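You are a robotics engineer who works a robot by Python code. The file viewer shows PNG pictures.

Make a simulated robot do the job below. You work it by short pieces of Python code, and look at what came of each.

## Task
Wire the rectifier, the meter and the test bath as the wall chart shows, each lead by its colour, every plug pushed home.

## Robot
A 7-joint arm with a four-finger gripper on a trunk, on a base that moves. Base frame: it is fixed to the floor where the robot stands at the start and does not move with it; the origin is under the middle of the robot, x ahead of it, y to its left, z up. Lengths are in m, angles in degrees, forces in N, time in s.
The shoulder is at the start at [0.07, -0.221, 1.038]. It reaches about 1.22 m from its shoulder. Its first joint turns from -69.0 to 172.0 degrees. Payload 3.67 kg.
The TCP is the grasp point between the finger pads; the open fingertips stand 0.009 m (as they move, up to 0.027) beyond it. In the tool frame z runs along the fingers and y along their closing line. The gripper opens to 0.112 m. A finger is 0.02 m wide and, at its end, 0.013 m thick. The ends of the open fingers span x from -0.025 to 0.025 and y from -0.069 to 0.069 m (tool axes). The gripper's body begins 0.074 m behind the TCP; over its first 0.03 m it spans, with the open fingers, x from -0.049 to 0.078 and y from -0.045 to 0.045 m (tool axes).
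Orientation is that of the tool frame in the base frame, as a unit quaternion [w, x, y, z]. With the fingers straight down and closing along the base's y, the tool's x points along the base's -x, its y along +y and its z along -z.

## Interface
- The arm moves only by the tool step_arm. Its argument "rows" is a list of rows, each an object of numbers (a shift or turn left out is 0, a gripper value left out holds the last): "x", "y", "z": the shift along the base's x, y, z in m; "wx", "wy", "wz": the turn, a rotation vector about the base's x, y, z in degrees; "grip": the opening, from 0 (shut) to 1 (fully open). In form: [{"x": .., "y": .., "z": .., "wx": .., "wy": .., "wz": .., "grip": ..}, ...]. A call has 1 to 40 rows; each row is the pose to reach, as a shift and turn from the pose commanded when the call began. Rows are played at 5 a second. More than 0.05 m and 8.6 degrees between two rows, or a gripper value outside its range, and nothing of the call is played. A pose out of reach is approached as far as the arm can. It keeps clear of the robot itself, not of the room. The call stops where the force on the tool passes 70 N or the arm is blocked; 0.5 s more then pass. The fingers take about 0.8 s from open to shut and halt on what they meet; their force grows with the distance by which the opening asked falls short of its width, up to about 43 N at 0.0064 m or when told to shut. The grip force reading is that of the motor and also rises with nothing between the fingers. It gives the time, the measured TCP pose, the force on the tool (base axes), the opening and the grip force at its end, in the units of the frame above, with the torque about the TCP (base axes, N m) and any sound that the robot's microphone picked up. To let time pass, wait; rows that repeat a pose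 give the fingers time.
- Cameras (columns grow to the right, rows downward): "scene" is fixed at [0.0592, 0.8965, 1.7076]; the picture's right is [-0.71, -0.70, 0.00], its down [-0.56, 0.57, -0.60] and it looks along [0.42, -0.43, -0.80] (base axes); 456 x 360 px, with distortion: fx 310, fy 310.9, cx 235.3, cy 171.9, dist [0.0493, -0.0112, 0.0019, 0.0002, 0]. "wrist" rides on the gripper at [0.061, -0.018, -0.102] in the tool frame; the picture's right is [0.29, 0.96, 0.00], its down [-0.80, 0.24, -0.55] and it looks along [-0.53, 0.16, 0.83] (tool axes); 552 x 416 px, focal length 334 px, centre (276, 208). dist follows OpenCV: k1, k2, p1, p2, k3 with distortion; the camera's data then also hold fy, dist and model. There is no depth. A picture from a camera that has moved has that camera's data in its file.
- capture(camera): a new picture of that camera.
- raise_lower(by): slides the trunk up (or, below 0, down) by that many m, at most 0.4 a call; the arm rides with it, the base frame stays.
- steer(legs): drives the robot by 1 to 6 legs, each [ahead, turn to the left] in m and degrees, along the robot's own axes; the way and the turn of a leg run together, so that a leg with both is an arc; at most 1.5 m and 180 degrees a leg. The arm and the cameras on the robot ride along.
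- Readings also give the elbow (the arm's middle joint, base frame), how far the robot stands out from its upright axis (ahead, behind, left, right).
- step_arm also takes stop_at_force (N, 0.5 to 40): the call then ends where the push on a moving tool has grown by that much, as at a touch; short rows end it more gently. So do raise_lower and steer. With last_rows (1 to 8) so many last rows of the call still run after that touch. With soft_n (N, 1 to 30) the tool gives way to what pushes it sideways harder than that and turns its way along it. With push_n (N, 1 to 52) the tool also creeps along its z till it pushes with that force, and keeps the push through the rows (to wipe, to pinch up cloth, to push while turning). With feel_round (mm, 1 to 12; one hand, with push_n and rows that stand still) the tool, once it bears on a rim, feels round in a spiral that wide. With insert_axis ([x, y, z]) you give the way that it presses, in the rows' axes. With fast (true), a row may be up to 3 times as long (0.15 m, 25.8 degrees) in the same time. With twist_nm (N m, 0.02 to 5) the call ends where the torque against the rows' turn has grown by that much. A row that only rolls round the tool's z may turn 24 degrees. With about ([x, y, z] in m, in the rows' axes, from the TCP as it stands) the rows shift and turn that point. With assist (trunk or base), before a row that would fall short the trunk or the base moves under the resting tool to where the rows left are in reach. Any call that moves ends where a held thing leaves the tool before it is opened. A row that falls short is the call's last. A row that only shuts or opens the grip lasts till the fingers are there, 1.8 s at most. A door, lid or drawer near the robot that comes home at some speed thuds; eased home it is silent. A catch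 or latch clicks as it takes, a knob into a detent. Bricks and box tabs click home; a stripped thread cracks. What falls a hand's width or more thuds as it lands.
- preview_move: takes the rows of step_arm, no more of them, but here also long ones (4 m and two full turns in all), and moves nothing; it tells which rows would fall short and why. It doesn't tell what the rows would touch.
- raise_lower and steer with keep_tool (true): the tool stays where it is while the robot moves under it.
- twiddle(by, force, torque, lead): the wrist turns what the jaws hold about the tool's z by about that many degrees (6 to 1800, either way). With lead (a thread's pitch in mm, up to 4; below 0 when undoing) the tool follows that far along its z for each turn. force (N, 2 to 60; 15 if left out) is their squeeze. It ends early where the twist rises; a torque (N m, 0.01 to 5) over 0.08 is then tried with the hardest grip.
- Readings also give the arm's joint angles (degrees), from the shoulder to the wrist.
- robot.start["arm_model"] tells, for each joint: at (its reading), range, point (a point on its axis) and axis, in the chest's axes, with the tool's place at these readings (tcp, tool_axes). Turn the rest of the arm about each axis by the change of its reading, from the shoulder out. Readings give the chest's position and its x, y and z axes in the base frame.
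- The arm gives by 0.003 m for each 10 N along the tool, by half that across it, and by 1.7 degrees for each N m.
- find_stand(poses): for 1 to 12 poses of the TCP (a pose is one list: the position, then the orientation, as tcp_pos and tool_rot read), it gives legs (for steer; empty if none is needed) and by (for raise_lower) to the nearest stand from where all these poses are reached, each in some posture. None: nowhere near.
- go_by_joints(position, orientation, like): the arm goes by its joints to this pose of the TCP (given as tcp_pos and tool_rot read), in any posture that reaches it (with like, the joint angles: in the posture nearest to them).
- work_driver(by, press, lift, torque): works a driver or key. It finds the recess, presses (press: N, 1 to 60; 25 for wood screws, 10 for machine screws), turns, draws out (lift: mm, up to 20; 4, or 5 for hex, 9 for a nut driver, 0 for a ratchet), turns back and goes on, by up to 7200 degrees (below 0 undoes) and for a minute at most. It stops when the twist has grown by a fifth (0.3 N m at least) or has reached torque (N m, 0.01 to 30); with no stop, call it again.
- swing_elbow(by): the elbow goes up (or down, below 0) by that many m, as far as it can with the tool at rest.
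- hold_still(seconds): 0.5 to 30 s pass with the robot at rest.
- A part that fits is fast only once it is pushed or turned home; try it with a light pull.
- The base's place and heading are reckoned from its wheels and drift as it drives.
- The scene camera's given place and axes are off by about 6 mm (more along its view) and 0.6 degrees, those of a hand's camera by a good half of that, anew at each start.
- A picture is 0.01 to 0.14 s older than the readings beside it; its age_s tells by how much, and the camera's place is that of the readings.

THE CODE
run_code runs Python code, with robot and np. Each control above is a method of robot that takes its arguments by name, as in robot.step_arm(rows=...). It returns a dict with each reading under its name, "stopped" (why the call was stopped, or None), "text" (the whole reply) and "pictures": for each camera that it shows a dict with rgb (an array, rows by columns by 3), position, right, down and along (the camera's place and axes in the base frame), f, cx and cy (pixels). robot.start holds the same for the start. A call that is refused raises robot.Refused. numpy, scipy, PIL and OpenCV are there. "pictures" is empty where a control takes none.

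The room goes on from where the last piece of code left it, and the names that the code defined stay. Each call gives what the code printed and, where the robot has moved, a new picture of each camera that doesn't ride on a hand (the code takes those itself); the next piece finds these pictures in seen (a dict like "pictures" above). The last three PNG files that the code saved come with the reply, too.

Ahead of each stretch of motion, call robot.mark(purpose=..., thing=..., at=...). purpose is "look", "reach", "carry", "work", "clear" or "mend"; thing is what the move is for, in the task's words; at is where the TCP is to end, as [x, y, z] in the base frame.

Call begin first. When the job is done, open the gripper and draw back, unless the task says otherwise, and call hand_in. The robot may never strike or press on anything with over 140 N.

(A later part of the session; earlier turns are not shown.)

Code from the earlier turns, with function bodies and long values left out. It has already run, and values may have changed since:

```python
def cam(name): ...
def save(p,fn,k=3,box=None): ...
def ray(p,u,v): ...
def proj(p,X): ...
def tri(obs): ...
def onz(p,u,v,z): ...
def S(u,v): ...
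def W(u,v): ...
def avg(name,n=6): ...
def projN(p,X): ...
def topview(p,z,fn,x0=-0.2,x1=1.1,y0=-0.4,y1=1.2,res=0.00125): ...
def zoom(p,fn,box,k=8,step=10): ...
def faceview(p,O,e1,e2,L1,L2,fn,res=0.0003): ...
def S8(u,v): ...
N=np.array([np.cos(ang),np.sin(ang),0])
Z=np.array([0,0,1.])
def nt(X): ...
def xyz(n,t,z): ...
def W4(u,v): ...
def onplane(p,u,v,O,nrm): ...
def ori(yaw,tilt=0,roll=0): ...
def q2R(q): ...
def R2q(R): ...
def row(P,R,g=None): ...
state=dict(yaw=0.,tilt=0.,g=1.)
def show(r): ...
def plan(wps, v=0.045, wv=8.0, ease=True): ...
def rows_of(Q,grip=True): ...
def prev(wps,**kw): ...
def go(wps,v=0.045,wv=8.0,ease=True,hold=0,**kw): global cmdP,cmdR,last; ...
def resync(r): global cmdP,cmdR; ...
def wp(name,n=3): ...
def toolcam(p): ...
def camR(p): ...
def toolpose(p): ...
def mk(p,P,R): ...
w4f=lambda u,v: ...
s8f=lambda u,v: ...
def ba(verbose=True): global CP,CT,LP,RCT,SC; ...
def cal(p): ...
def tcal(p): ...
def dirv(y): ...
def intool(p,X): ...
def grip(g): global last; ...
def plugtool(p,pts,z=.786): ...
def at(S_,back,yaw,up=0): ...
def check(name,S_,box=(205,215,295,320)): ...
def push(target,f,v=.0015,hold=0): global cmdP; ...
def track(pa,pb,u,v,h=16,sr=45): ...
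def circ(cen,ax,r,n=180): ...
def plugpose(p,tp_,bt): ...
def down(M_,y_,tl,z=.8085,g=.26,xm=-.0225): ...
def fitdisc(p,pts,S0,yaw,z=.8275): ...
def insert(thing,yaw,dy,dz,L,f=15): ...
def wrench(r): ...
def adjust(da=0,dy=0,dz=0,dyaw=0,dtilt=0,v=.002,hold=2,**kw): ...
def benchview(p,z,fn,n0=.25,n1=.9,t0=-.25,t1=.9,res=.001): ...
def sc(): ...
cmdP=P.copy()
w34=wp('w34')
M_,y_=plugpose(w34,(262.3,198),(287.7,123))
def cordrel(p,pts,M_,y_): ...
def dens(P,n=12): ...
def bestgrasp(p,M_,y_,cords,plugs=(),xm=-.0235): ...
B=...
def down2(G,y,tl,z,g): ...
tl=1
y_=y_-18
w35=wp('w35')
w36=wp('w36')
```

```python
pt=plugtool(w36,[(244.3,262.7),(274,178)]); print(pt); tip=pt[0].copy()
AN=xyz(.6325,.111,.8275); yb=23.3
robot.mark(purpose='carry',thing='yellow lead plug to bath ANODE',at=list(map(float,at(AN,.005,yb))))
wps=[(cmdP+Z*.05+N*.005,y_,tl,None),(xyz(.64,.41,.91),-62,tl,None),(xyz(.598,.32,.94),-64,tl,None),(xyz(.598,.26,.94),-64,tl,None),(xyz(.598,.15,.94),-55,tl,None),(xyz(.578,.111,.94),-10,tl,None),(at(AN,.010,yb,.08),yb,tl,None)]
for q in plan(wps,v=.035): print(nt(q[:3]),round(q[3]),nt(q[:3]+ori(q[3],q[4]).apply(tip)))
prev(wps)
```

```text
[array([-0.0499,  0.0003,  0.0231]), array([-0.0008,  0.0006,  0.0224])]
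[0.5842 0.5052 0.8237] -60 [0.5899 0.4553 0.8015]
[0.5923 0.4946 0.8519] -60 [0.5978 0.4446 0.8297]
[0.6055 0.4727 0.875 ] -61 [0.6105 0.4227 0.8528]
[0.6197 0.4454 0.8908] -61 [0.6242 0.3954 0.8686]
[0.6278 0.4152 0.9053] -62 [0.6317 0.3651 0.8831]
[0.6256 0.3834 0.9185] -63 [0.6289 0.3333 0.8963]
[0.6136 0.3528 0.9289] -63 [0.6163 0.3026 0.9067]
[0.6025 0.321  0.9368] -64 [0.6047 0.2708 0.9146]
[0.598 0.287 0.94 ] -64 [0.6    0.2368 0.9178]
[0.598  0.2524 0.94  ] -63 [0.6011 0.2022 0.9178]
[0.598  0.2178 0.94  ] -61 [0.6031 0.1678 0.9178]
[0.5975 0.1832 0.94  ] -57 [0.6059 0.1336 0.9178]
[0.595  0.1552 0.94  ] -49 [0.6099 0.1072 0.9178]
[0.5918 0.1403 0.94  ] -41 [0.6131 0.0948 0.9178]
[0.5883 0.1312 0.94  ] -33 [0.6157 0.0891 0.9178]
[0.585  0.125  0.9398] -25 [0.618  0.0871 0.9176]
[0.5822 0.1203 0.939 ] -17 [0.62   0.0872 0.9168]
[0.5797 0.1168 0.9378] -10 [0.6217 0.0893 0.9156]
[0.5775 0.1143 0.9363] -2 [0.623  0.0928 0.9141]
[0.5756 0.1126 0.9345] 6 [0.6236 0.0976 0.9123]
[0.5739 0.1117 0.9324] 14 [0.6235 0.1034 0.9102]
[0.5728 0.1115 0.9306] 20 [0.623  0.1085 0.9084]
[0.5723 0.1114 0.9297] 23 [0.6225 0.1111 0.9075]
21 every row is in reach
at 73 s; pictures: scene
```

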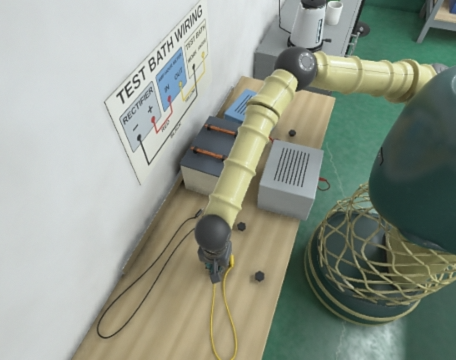

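```python
r=go(wps,v=.035)
w37=check('w37',AN,(205,150,305,300)); zoom(w37,'w.png',(0,0,552,416),2,50)
zoom(sc(),'s.png',(160,100,340,360),4,20)
```

```text
stop None | nt [0.5711 0.1106 0.9293] F(ntz) [0.3 0.5 0. ] M [-0.01, 0.01, 0.0] w 0.0127 ff 42.6 j [119.2, 27.3, 71.7, 118.0, 110.6, 75.0, -87.7] t 78.5
   > joints allow a turn about the tool's z of: [300.0, -90.0]
   err mm [-0.7 -1.3 -0.4] deg [0.1  0.2  0.24]
tip [0.6207 0.1105 0.9071] tip px [244.3 262.7] socket px [249.9145 195.0617] pose-cmd mm [-1.2 -1.5 -0.3]
at 78 s; pictures: scene, wz.png, w.png, s.png
```

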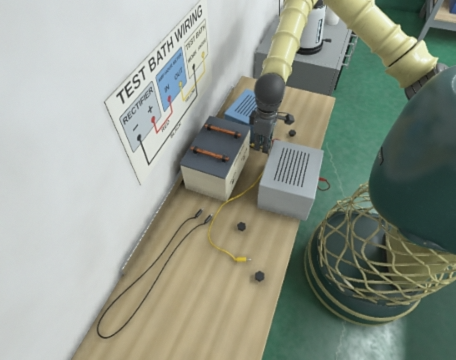

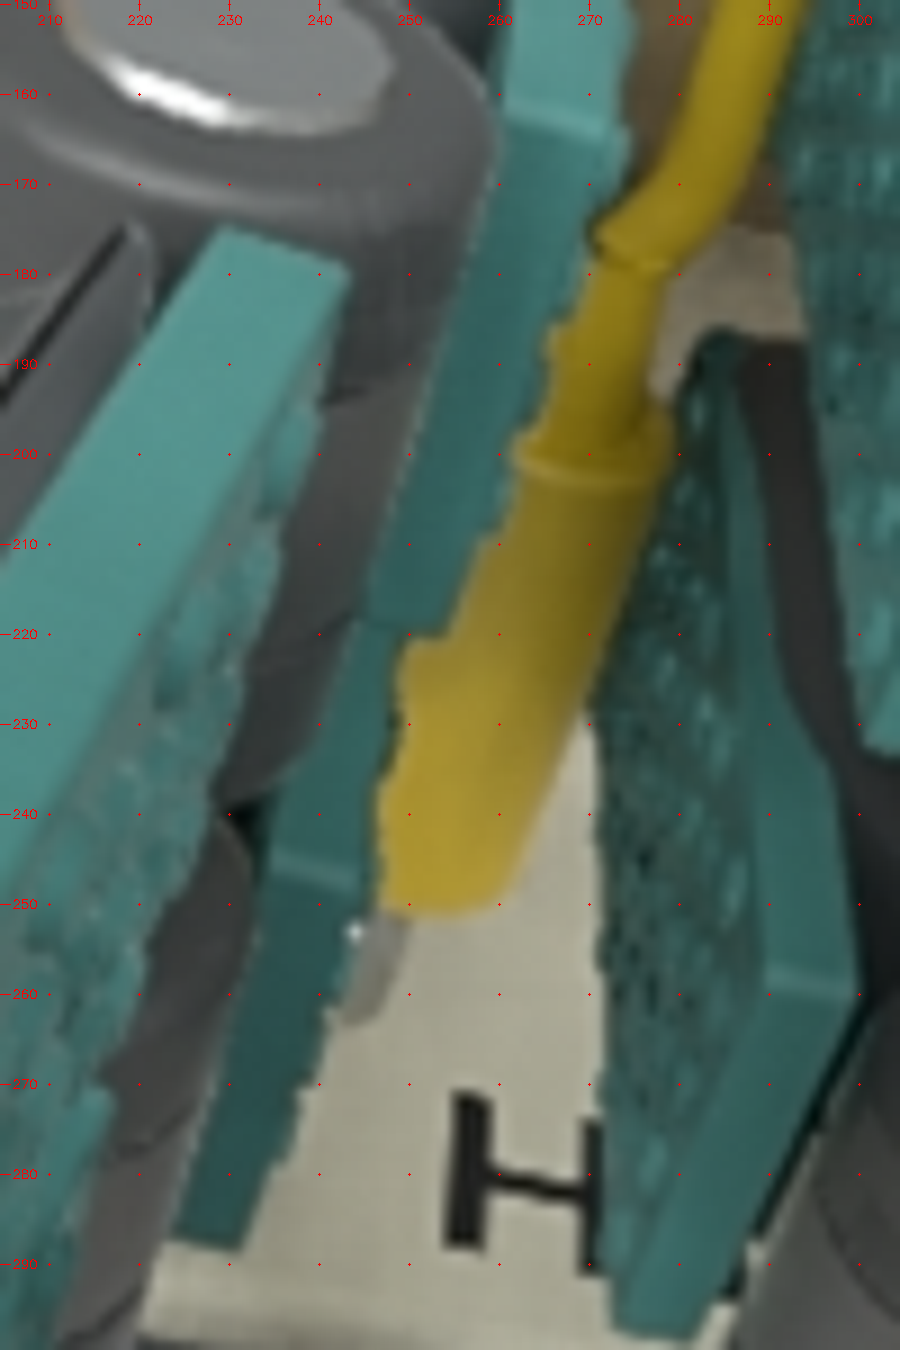

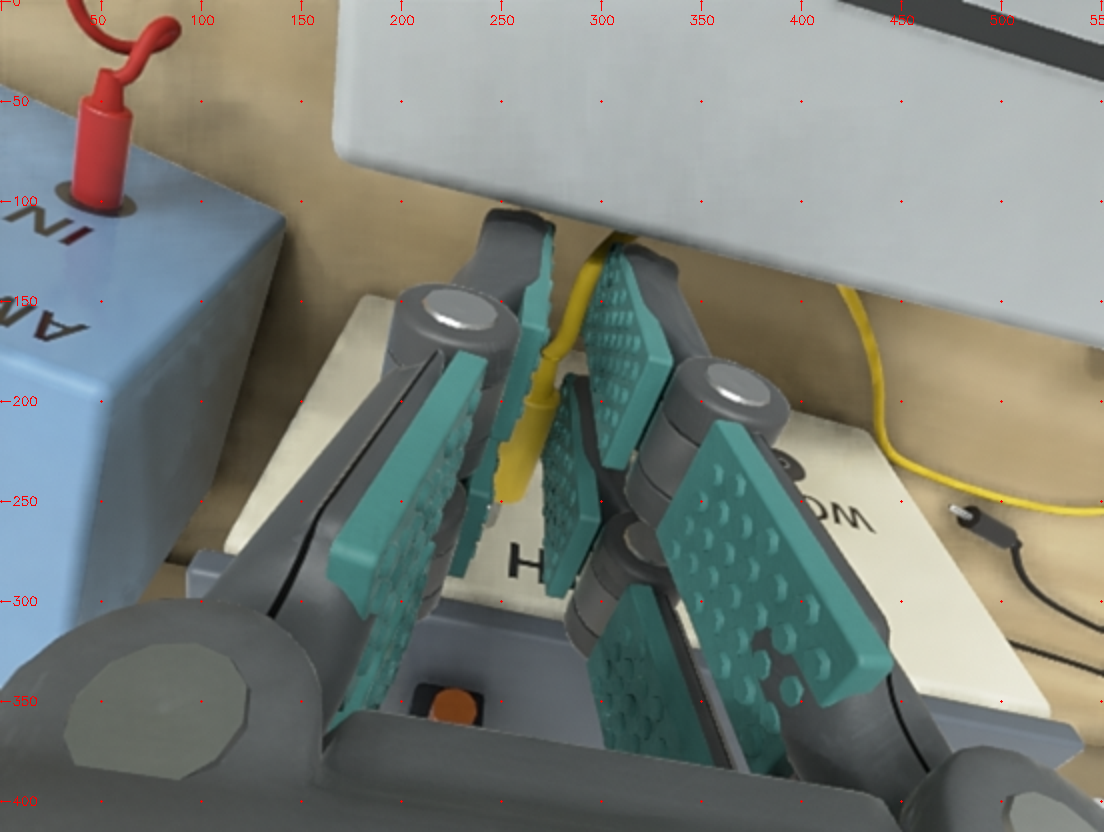

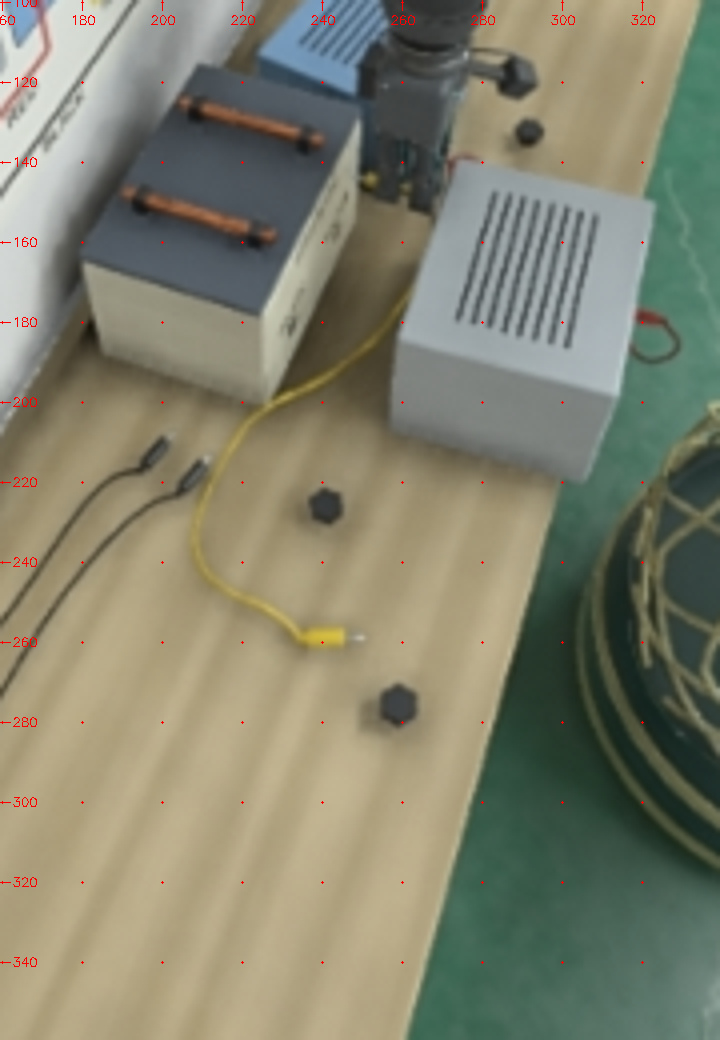

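```python
c=cal(w37); print(proj(c,LP['H']),proj(c,LP['barR']),proj(c,LP['WORK']),[nt(onz(c,u,v,.919)) for u,v in [(200,86),(300,112),(500,161)]])
off=(toolpose(w37)[0]-cmdP)*.8
r=go([(at(AN,.007,yb,.06)-off,yb,tl,None),(at(AN,.007,yb,.018)-off,yb,tl,None)],v=.02)
r=go([(at(AN,.007,yb,.004)-off,yb,tl,None),(at(AN,.005,yb)-off,yb,tl,None)],v=.005,ease=False,stop_at_force=6)
w38=check('w38',AN); zoom(w38,'w.png',(0,0,552,416),2,50)
zoom(sc(),'s.png',(215,100,305,190),10,10)
```

```text
[255.5345 288.2788] [222.3215 350.621 ] [389.6981 231.805 ] [array([0.5405, 0.0783, 0.919 ]), array([0.5394, 0.1106, 0.919 ]), array([0.536, 0.184, 0.919])]
stop None | nt [0.5765 0.1128 0.8678] F(ntz) [0.4 0.  0.2] M [-0.03, 0.03, 0.02] w 0.0127 ff 42.5 j [115.5, 26.1, 68.3, 118.5, 105.4, 71.1, -85.9] t 79.8
   > joints allow a turn about the tool's z of: [300.0, -90.0]
   err mm [-0.4  0.6 -0.1] deg [-0.01  0.18  0.13]
stop None | nt [0.5788 0.1126 0.8489] F(ntz) [-0.4  0.6 -1.4] M [0.02, 0.03, 0.02] w 0.0127 ff 43.0 j [114.4, 25.9, 67.2, 118.7, 103.8, 70.0, -85.5] t 81.0
   > joints allow a turn about the tool's z of: [300.0, -90.0]
   err mm [-0.   0.6 -1. ] deg [-0.01  0.18  0.13]
tip [0.6281 0.1116 0.826 ] tip px [244.3 262.7] socket px [240.8173 270.9462] pose-cmd mm [-0.5 -0.6 -1.5]
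at 81 s; pictures: scene, wz.png, w.png, s.png
```

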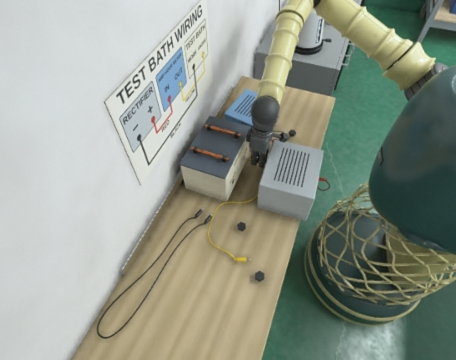

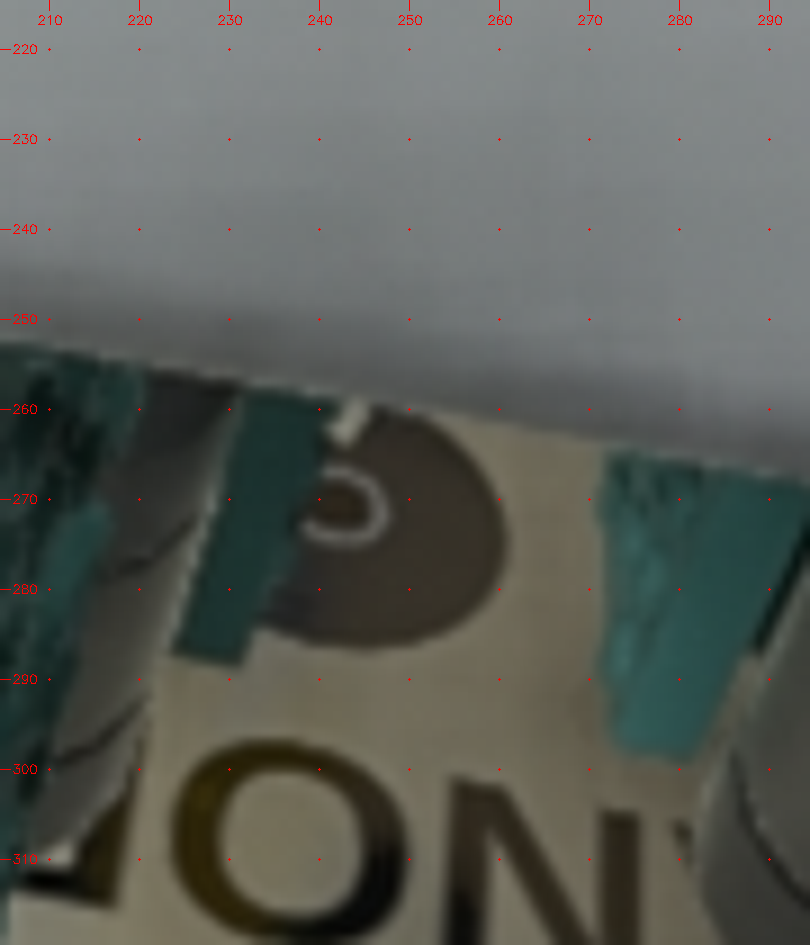

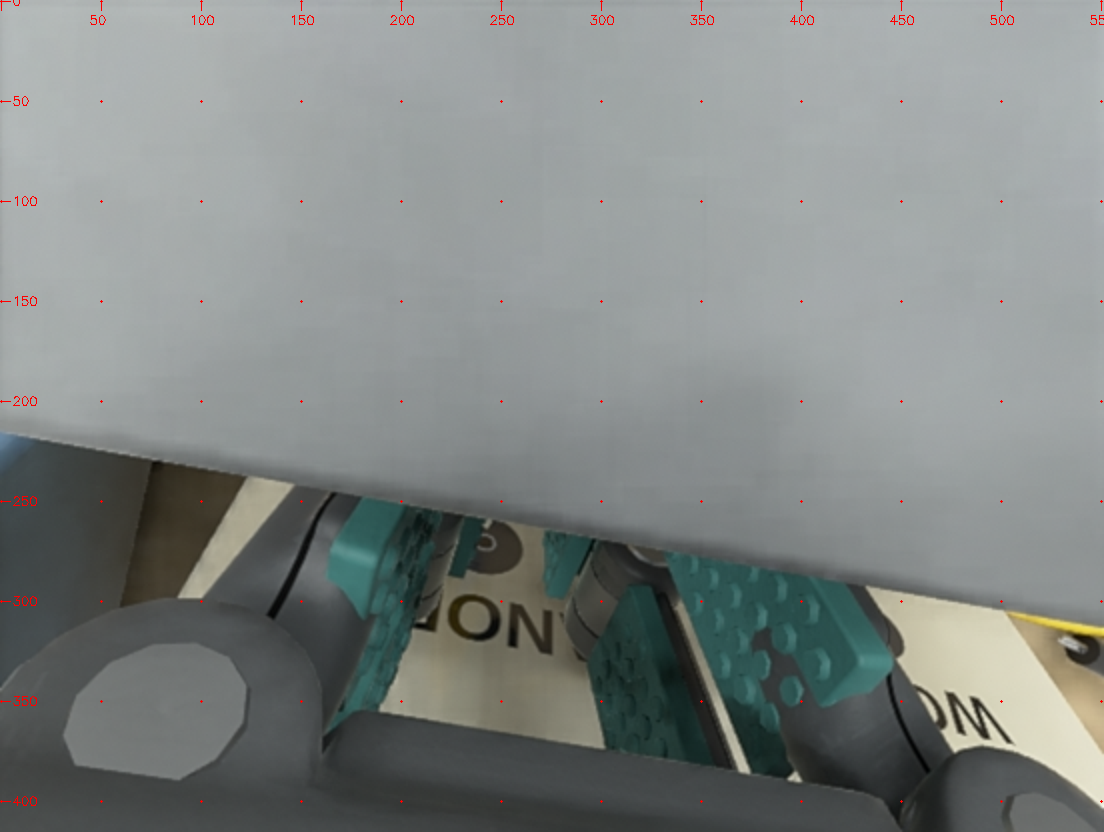

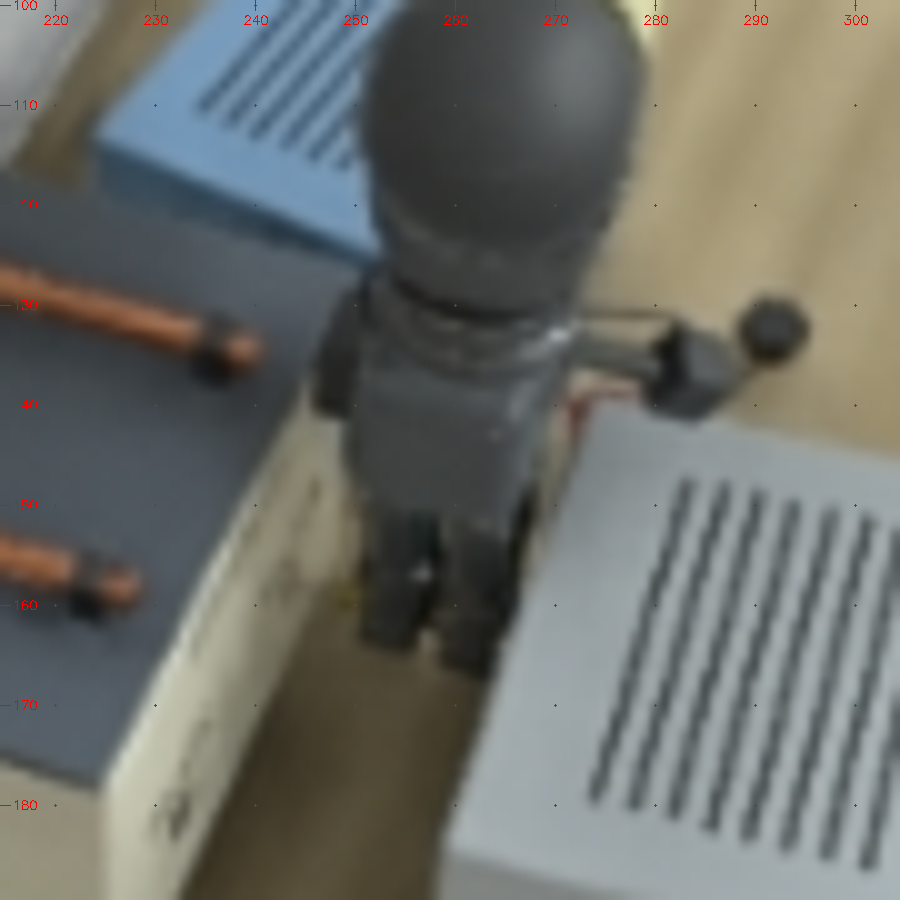

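```python
def insert2(thing,yaw,dy,dz,L,L1=.009):
    tl=state['tilt']; P1=cmdP+dirv(yaw+90)*dy+Z*dz; P2=P1+dirv(yaw)*L
    robot.mark(purpose='work',thing=thing,at=list(map(float,P2-dirv(yaw)*.004)))
    r=go([(P1+dirv(yaw)*.001,yaw,tl,None),(P1+dirv(yaw)*.003,yaw,tl,None),(P1+dirv(yaw)*L1,yaw,tl,None)],v=.002,ease=False,stop_at_force=12); wrench(r)
    if not r['stopped'] and L>L1:
        r=go([(P2,yaw,tl,None)],v=.003,ease=False,stop_at_force=22,hold=2); wrench(r)
    return r
r=insert2('yellow lead plug into bath ANODE',yb,-.0002,.001,.021)
w39=check('w39',AN); zoom(w39,'w.png',(0,0,552,416),2,50)
```

```text
stop None | nt [0.5869 0.1123 0.8511] F(ntz) [-2.8  1.9 -2.4] M [-0.05, 0.15, 0.07] w 0.0127 ff 42.9 j [114.2, 26.0, 67.3, 117.5, 104.3, 70.3, -87.1] t 82.4
   > joints allow a turn about the tool's z of: [300.0, -80.0]
   err mm [-0.8  0.2  0.2] deg [-0.06  0.4   0.49]
   F(along,left,up) [-2.8  1.9 -2.4] couple at pin [-0.027 -0.013 -0.015]
stop None | nt [0.5956 0.1115 0.8503] F(ntz) [-9.2  0.9 -0.2] M [-0.06, 0.17, -0.01] w 0.0127 ff 42.8 j [114.0, 26.1, 67.2, 116.3, 104.5, 70.6, -88.2] t 83.9
   > mean force: [-8.36, -3.81, -0.02]
   > joints allow a turn about the tool's z of: [300.0, -80.0]
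   err mm [-3.6 -1.8 -0.6] deg [-0.1   0.63  0.35]
   F(along,left,up) [-9.2 -0.2 -0. ] couple at pin [ 0.016 -0.026 -0.004]
tip [0.6463 0.1109 0.8278] tip px [244.3 262.7] socket px [251.4217 241.2609] pose-cmd mm [-2.8 -1.9 -0.4]
at 84 s; pictures: scene, wz.png, w.png
```

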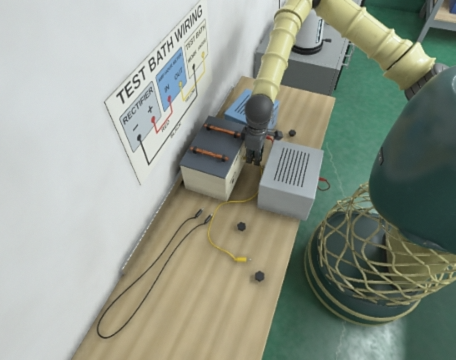

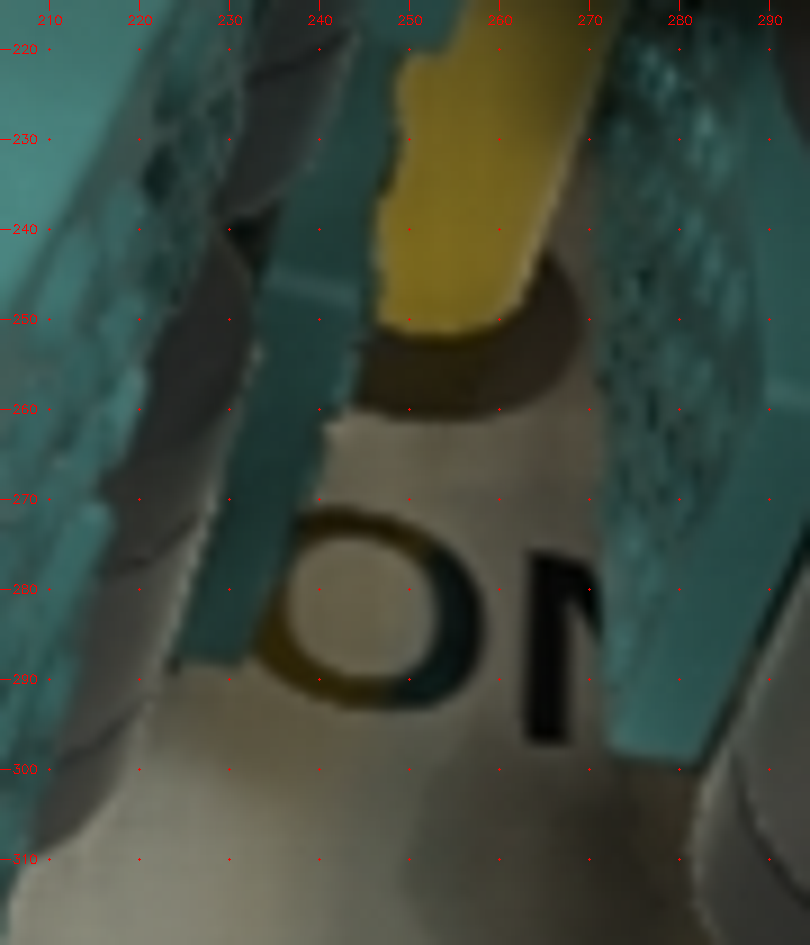

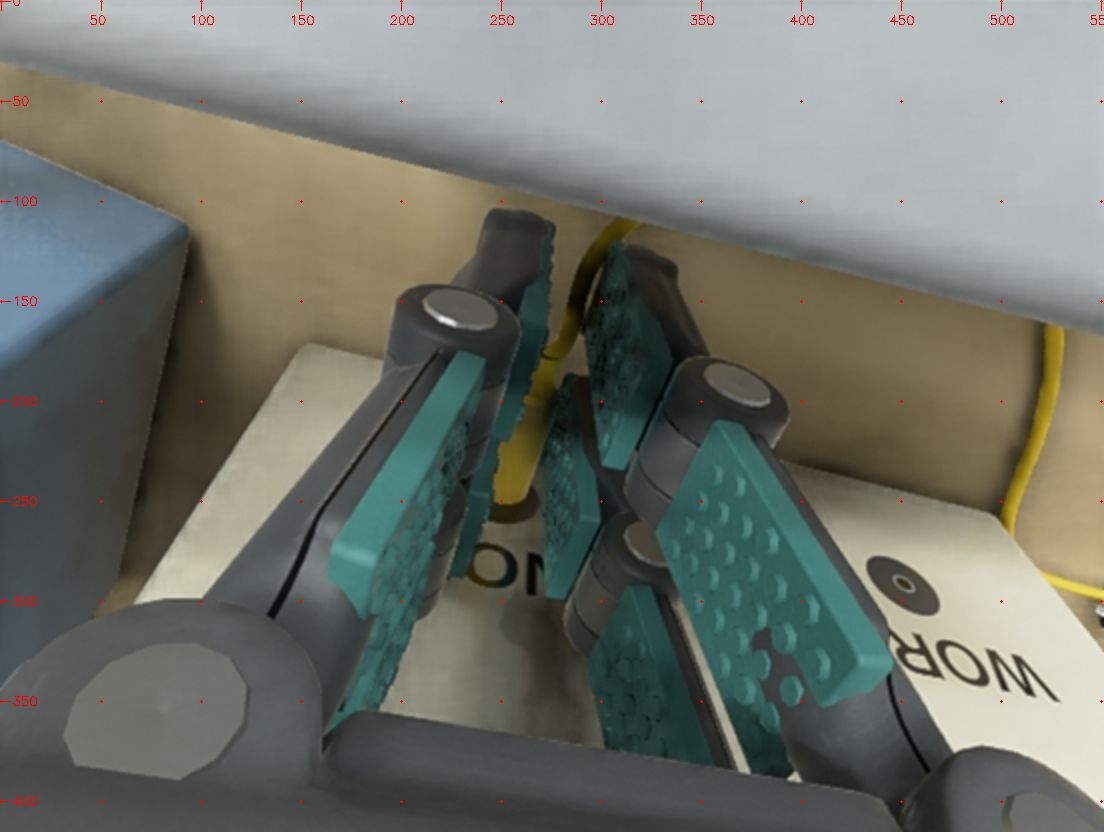

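```python
r=adjust(da=-.0025,dz=-.0018,dyaw=.5,v=.004,hold=0)
r=adjust(da=.012,dz=-.0005,v=.03)
w40=check('w40',AN); zoom(w40,'w.png',(0,0,552,416),2,50)
for p in (w39,w40):
    a=track(w39,p,451.5,291,h=10,sr=25); print(a,nt(onz(cal(p),*a,.8275)))
```

```text
stop None | nt [0.5956 0.1111 0.8499] F(ntz) [-4.8 -1.6  2.4] M [0.0, -0.02, -0.08] w 0.0127 ff 42.3 j [114.1, 26.1, 67.1, 116.6, 104.0, 70.3, -88.1] t 84.5
   > joints allow a turn about the tool's z of: [300.0, -80.0]
   err mm [-1.3 -0.8  0.8] deg [0.32 0.25 0.1 ]
   F(along,left,up) [-4.8 -1.6  2.4] couple at pin [ 0.027 -0.016 -0.008]
stop None | nt [0.605  0.1099 0.8501] F(ntz) [-11.   -2.    2.4] M [-0.11, 0.15, -0.05] w 0.0127 ff 43.6 j [113.8, 26.2, 67.0, 115.2, 104.5, 70.7, -89.7] t 85.2
   > mean force: [-10.06, -7.03, 1.69]
   > joints allow a turn about the tool's z of: [300.0, -80.0]
   > heard: snap
   err mm [-3.2 -2.8  1.5] deg [-0.08  0.51 -0.03]
   F(along,left,up) [-12.   -2.4   1.7] couple at pin [ 0.012 -0.01   0.054]
tip [0.655  0.1094 0.8278] tip px [244.3 262.7] socket px [259.6752 227.7404] pose-cmd mm [-3.  -3.6  1.8]
(np.float64(451.5156254451722), np.float64(290.98222479224205)) [0.6356 0.2189 0.8275]
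(np.float64(457.3719214051962), np.float64(285.9731086194515)) [0.6395 0.2181 0.8275]
at 85 s; pictures: scene, wz.png, w.png
```

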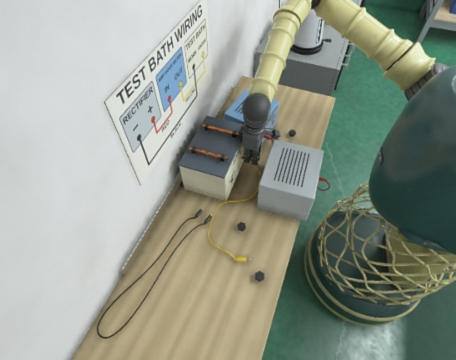

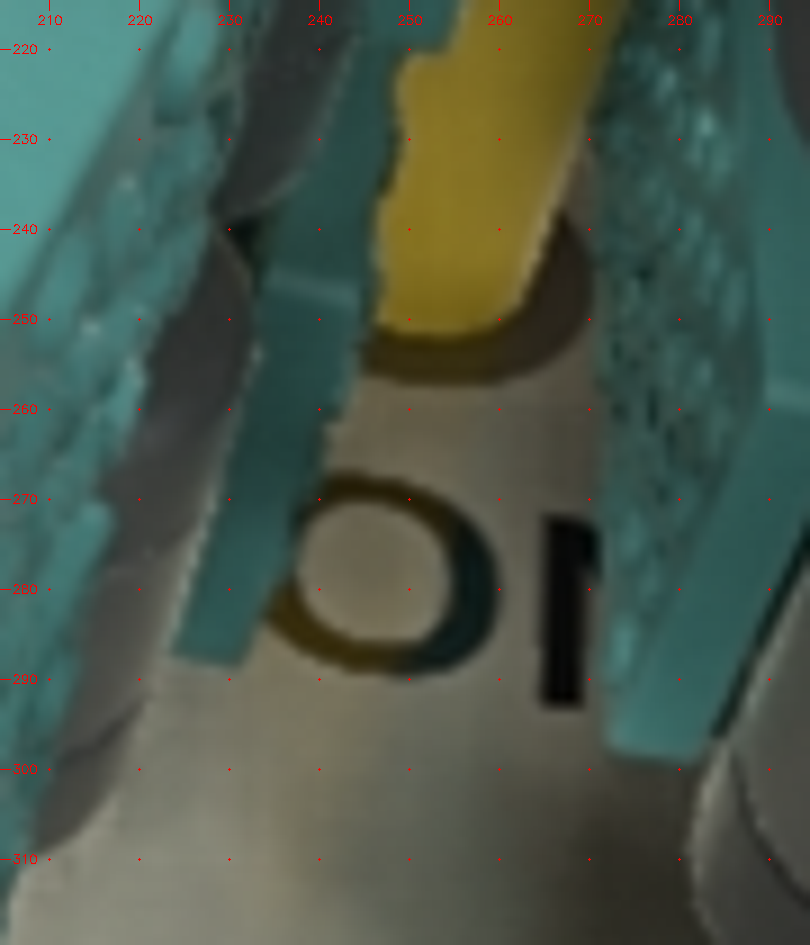

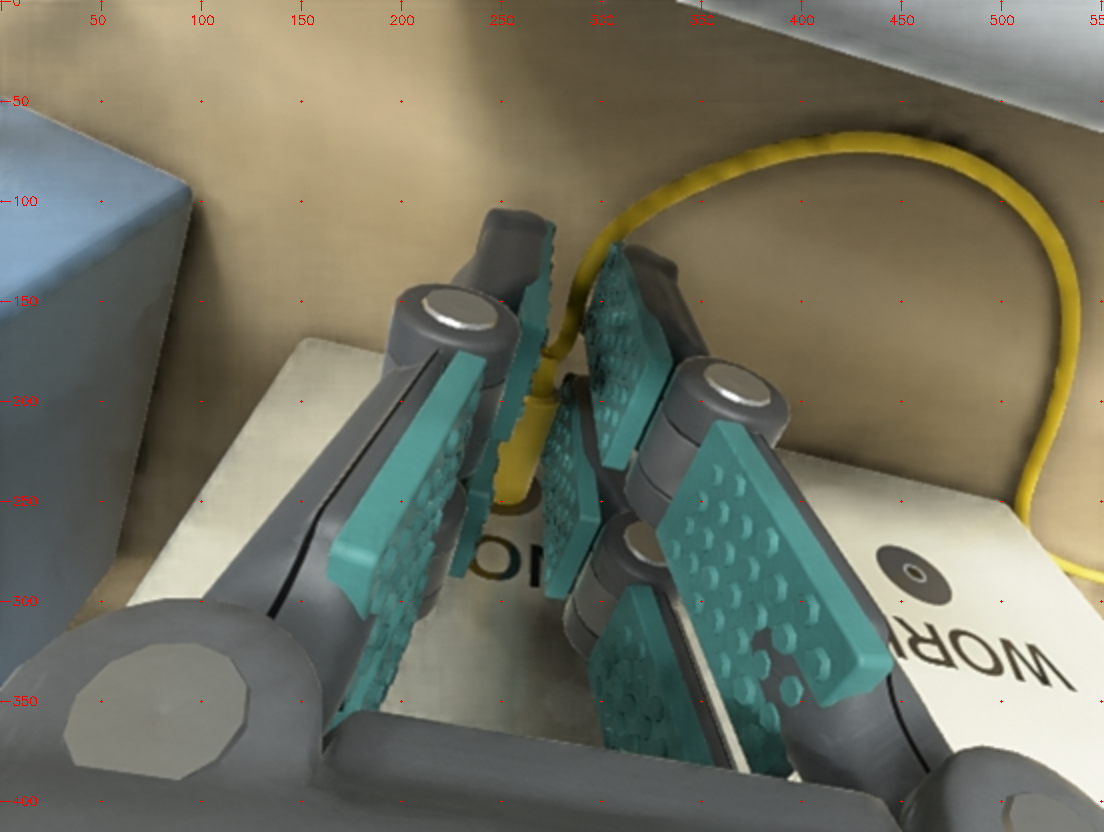

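```python
r=adjust(da=-.0051,dz=.0005,dy=-.0008,v=.0027)
w41=check('w41',AN)
a=onz(SC,250.3,258.7,.786); b=onz(SC,234.5,259,.786); d=a-b; y2=np.degrees(np.arctan2(d[1],d[0])); print(nt(a),nt(b),y2)
wps=[(cmdP-dirv(yb)*.008+Z*.03,yb,1,None),(xyz(.59,.12,1.0),10,1,None),(xyz(.56,.35,1.0),-70,1,None),(b+Z*.14,y2,1,None),(b+Z*.079,y2,1,None)]
prev(wps+[(b+Z*.022,y2,1,None)])
```

```text
stop None | nt [0.6048 0.1098 0.8497] F(ntz) [ 4.3 -0.7 -0.2] M [-0.02, -0.04, 0.03] w 0.0127 ff 42.6 j [114.0, 26.3, 67.0, 115.7, 103.9, 70.4, -89.2] t 86.1
   > mean force: [4.4, 1.93, -0.91]
   > joints allow a turn about the tool's z of: [300.0, -80.0]
   err mm [ 0.9 -0.3  0.6] deg [ 0.26 -0.    0.22]
   F(along,left,up) [ 4.8 -0.  -0.9] couple at pin [-0.034  0.037  0.032]
tip [0.6548 0.1096 0.8278] tip px [244.3 262.7] socket px [259.3618 228.234 ] pose-cmd mm [ 1.  -1.   0.8]
[0.4927 0.4439 0.786 ] [0.5374 0.4613 0.786 ] -134.70099815119391
25 every row is in reach
at 86 s; pictures: scene, wz.png
```

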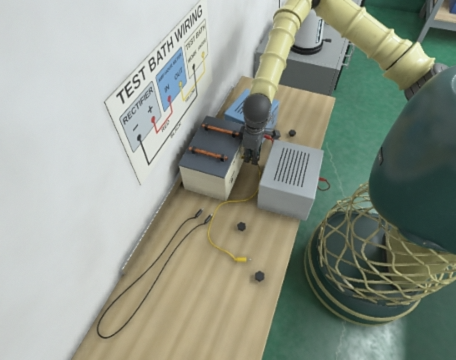

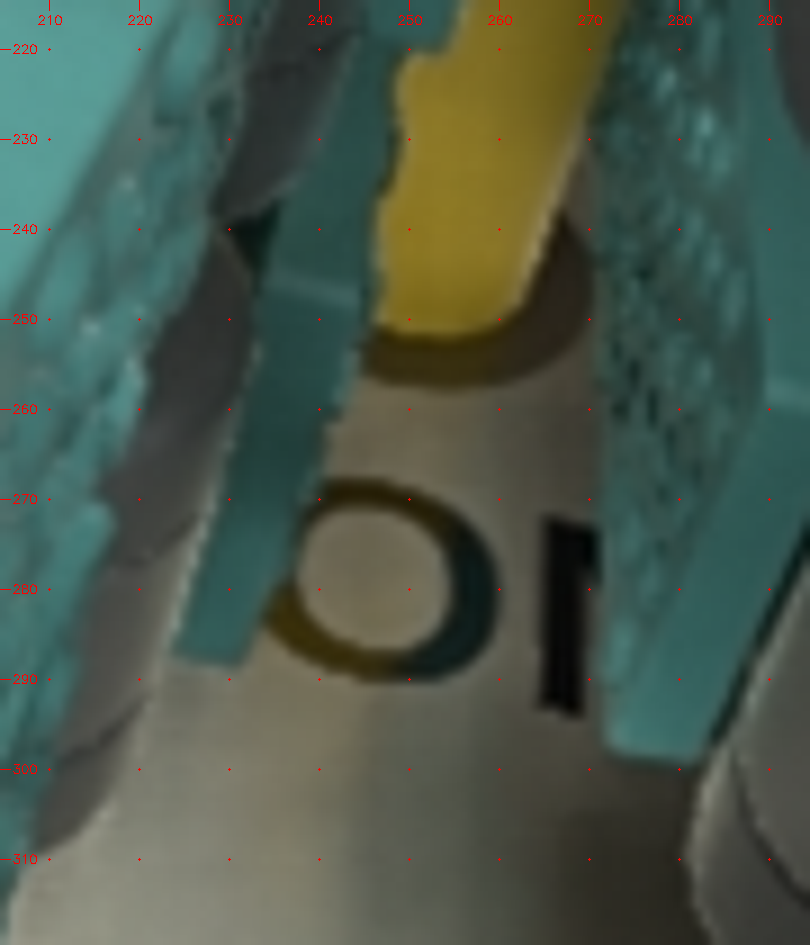

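```python
robot.mark(purpose='clear',thing='yellow lead plug in bath ANODE',at=list(map(float,xyz(.59,.112,.955))))
grip(.26)
r=go([(cmdP-dirv(yb)*.01+Z*.03,yb,1,None),(xyz(.59,.112,.955),18,1,None)],v=.04)
w42=wp('w42')
robot.mark(purpose='reach',thing='yellow lead, second plug',at=list(map(float,b+Z*.022)))
r=go([(xyz(.585,.14,1.0),0,1,None),(xyz(.55,.40,1.0),-95,1,None),(b+Z*.14,y2+4,1,None),(b+Z*.079,y2,1,None)])
w43=wp('w43'); zoom(w42,'a.png',(0,0,552,416),2,50); zoom(w43,'w.png',(0,0,552,416),2,50); zoom(w43,'wz.png',(220,80,340,220),7,10)
```

```text
stop None | nt [0.6048 0.1104 0.8496] F(ntz) [0.2 0.5 0.8] M [0.0, 0.0, -0.03] w 0.0287 ff 0.0 j [113.9, 26.2, 67.0, 115.6, 104.0, 70.4, -89.4] t 87.1
   > mean force: [-0.48, -0.31, -0.18]
   > joints allow a turn about the tool's z of: [300.0, -80.0]
stop None | nt [0.5902 0.1117 0.9562] F(ntz) [ 0.3 -0.1 -0.1] M [0.0, 0.01, -0.01] w 0.0287 ff 0.1 j [121.1, 27.2, 71.7, 115.2, 113.0, 76.2, -85.4] t 88.6
   > joints allow a turn about the tool's z of: [290.0, -90.0]
   err mm [ 0.3 -0.2  1.2] deg [ 0.19 -0.01  0.06]
stop None | nt [0.5362 0.4603 0.8649] F(ntz) [-0.5 -1.   0.2] M [-0.01, -0.02, 0.0] w 0.0287 ff 0.0 j [121.5, -16.3, 62.3, 81.7, 130.5, 63.9, 66.6] t 93.2
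   > joints allow a turn about the tool's z of: [30.0, -250.0]
   err mm [-0.7 -1.3 -0.1] deg [-0.08 -0.29 -0.01]
at 93 s; pictures: scene, a.png, w.png, wz.png
```

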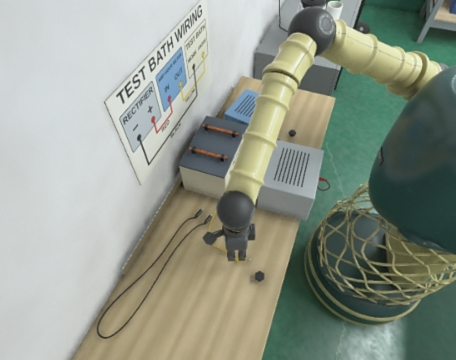

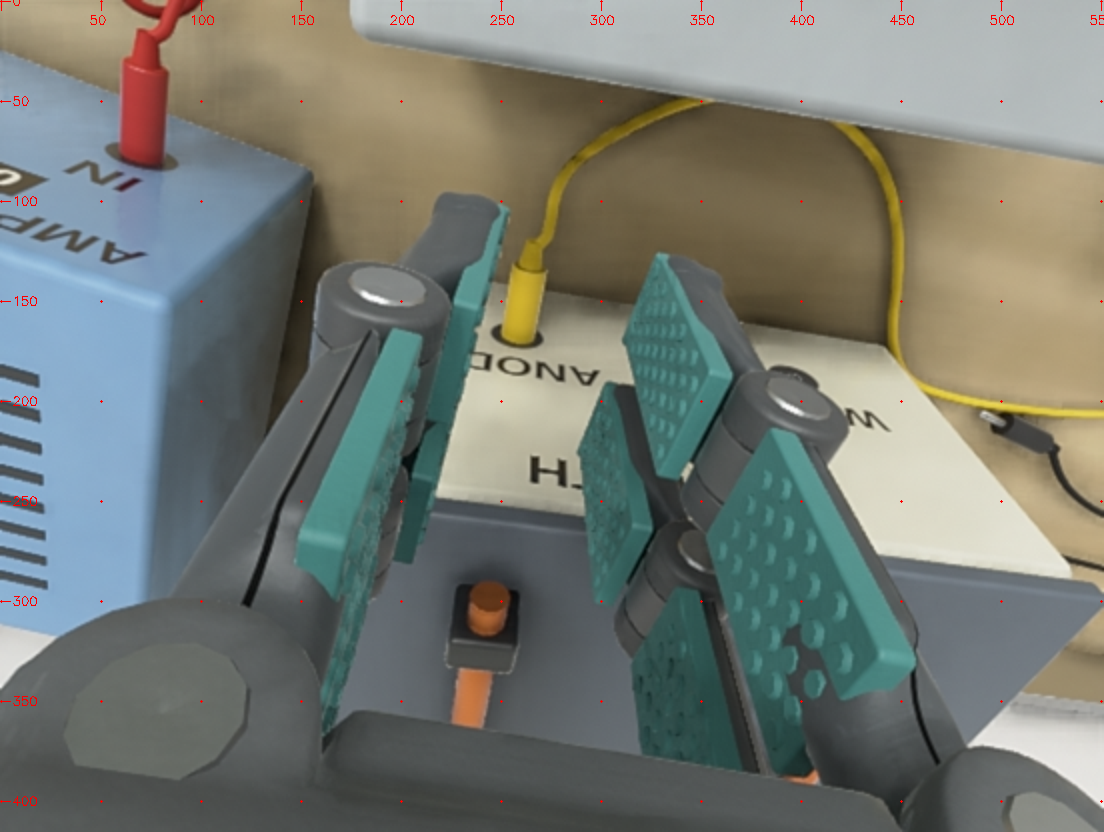

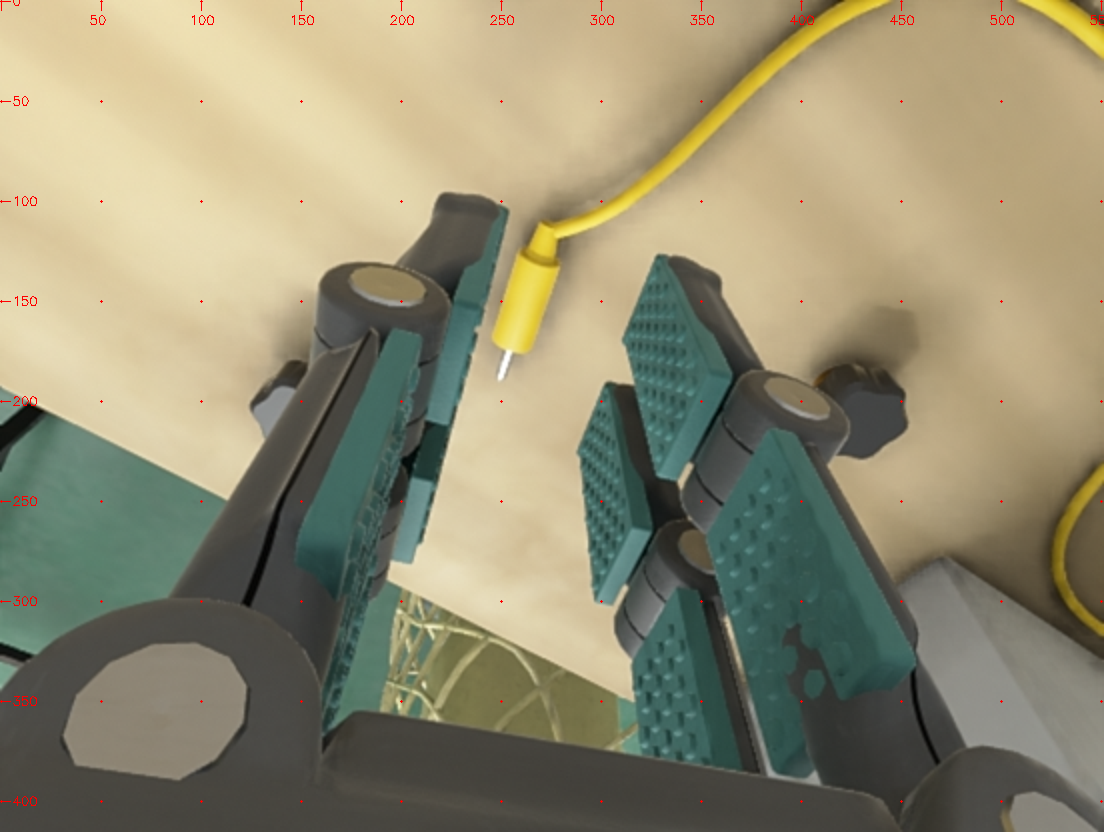

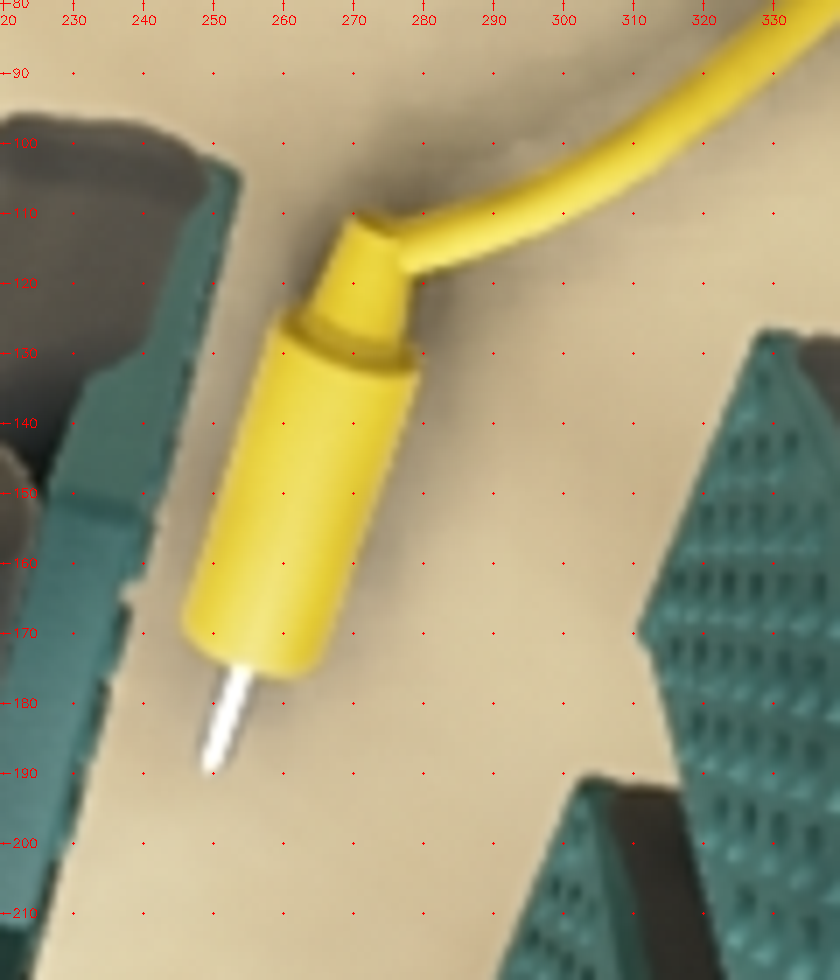

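```python
M_,y_=plugpose(w43,(249.3,189.5),(273.7,112.5))
B=bestgrasp(w43,M_,y_,[[(277,114.8),(290,112),(300,108),(312,101),(322,93),(335,81),(365,52)]])
```

```text
tip [0.495  0.4474 0.786 ] boot [0.5419 0.4651 0.786 ] len 0.0501 yaw -135.3 pose-cmd [-0.6 -0.7 -0.3]
dyaw -24 clear 9.3 lat 0.5 w 40
dyaw -21 clear 10.2 lat 0.5 w 40
dyaw -18 clear 9.7 lat 1.5 w 40
dyaw -15 clear 8.7 lat 3.0 w 40
dyaw -12 clear 7.6 lat 4.5 w 40
dyaw -9 clear 5.7 lat 5.0 w 40
dyaw -6 clear 3.2 lat 5.0 w 40
dyaw -3 clear 0.6 lat 5.0 w 40
dyaw 0 clear -2.0 lat 5.0 w 40
dyaw 3 clear -3.8 lat 5.0 w 40
dyaw 6 clear -3.6 lat -4.5 w 20
dyaw 9 clear -2.5 lat -5.0 w 20
dyaw 12 clear -1.9 lat -4.0 w 20
dyaw 15 clear -1.1 lat -2.5 w 20
dyaw 18 clear -0.1 lat -1.5 w 20
dyaw 21 clear 0.7 lat -1.0 w 22
dyaw 24 clear 0.8 lat -0.0 w 26
at 93 s; pictures: none, as the robot has not moved
```

```python
tl=1; y_=y_-18
r=down2(B[-18][5]+[.0004,.0005,0],y_,tl,.8085,.26)
if not r['stopped']: grip(0)
w44=wp('w44'); zoom(w44,'wz.png',(215,150,315,290),7,10); print(toolpose(w44)[0])
benchview(sc(),.783,'top.png')
```

```text
stop None | nt [0.5417 0.4576 0.8159] F(ntz) [0.2 1.2 0.1] M [-0.02, 0.0, 0.03] w 0.0287 ff 0.1 j [117.6, -16.6, 60.7, 81.9, 127.3, 61.6, 86.3] t 94.5
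   > joints allow a turn about the tool's z of: [40.0, -260.0]
   err mm [-0.6 -0.7 -0.6] deg [-0.21 -0.11  0.05]
stop None | nt [0.543  0.4581 0.8081] F(ntz) [-0.4 -0.4 -0.3] M [-0.02, 0.01, 0.0] w 0.0287 ff 0.0 j [117.2, -16.8, 60.3, 81.8, 127.0, 61.1, 86.4] t 96.0
   > joints allow a turn about the tool's z of: [40.0, -260.0]
   err mm [ 0.4  0.2 -0.4] deg [-0.32 -0.13  0.05]
stop None | nt [0.5431 0.458  0.8077] F(ntz) [-0.5  0.   0.1] M [0.0, 0.0, 0.0] w 0.0124 ff 42.6 j [117.1, -16.8, 60.3, 81.8, 127.0, 61.1, 86.4] t 96.6
   > mean force: [0.09, -0.08, 0.11]
   > joints allow a turn about the tool's z of: [40.0, -260.0]
[0.3093 0.6389 0.8078]
at 97 s; pictures: scene, wz.png, top.png
```

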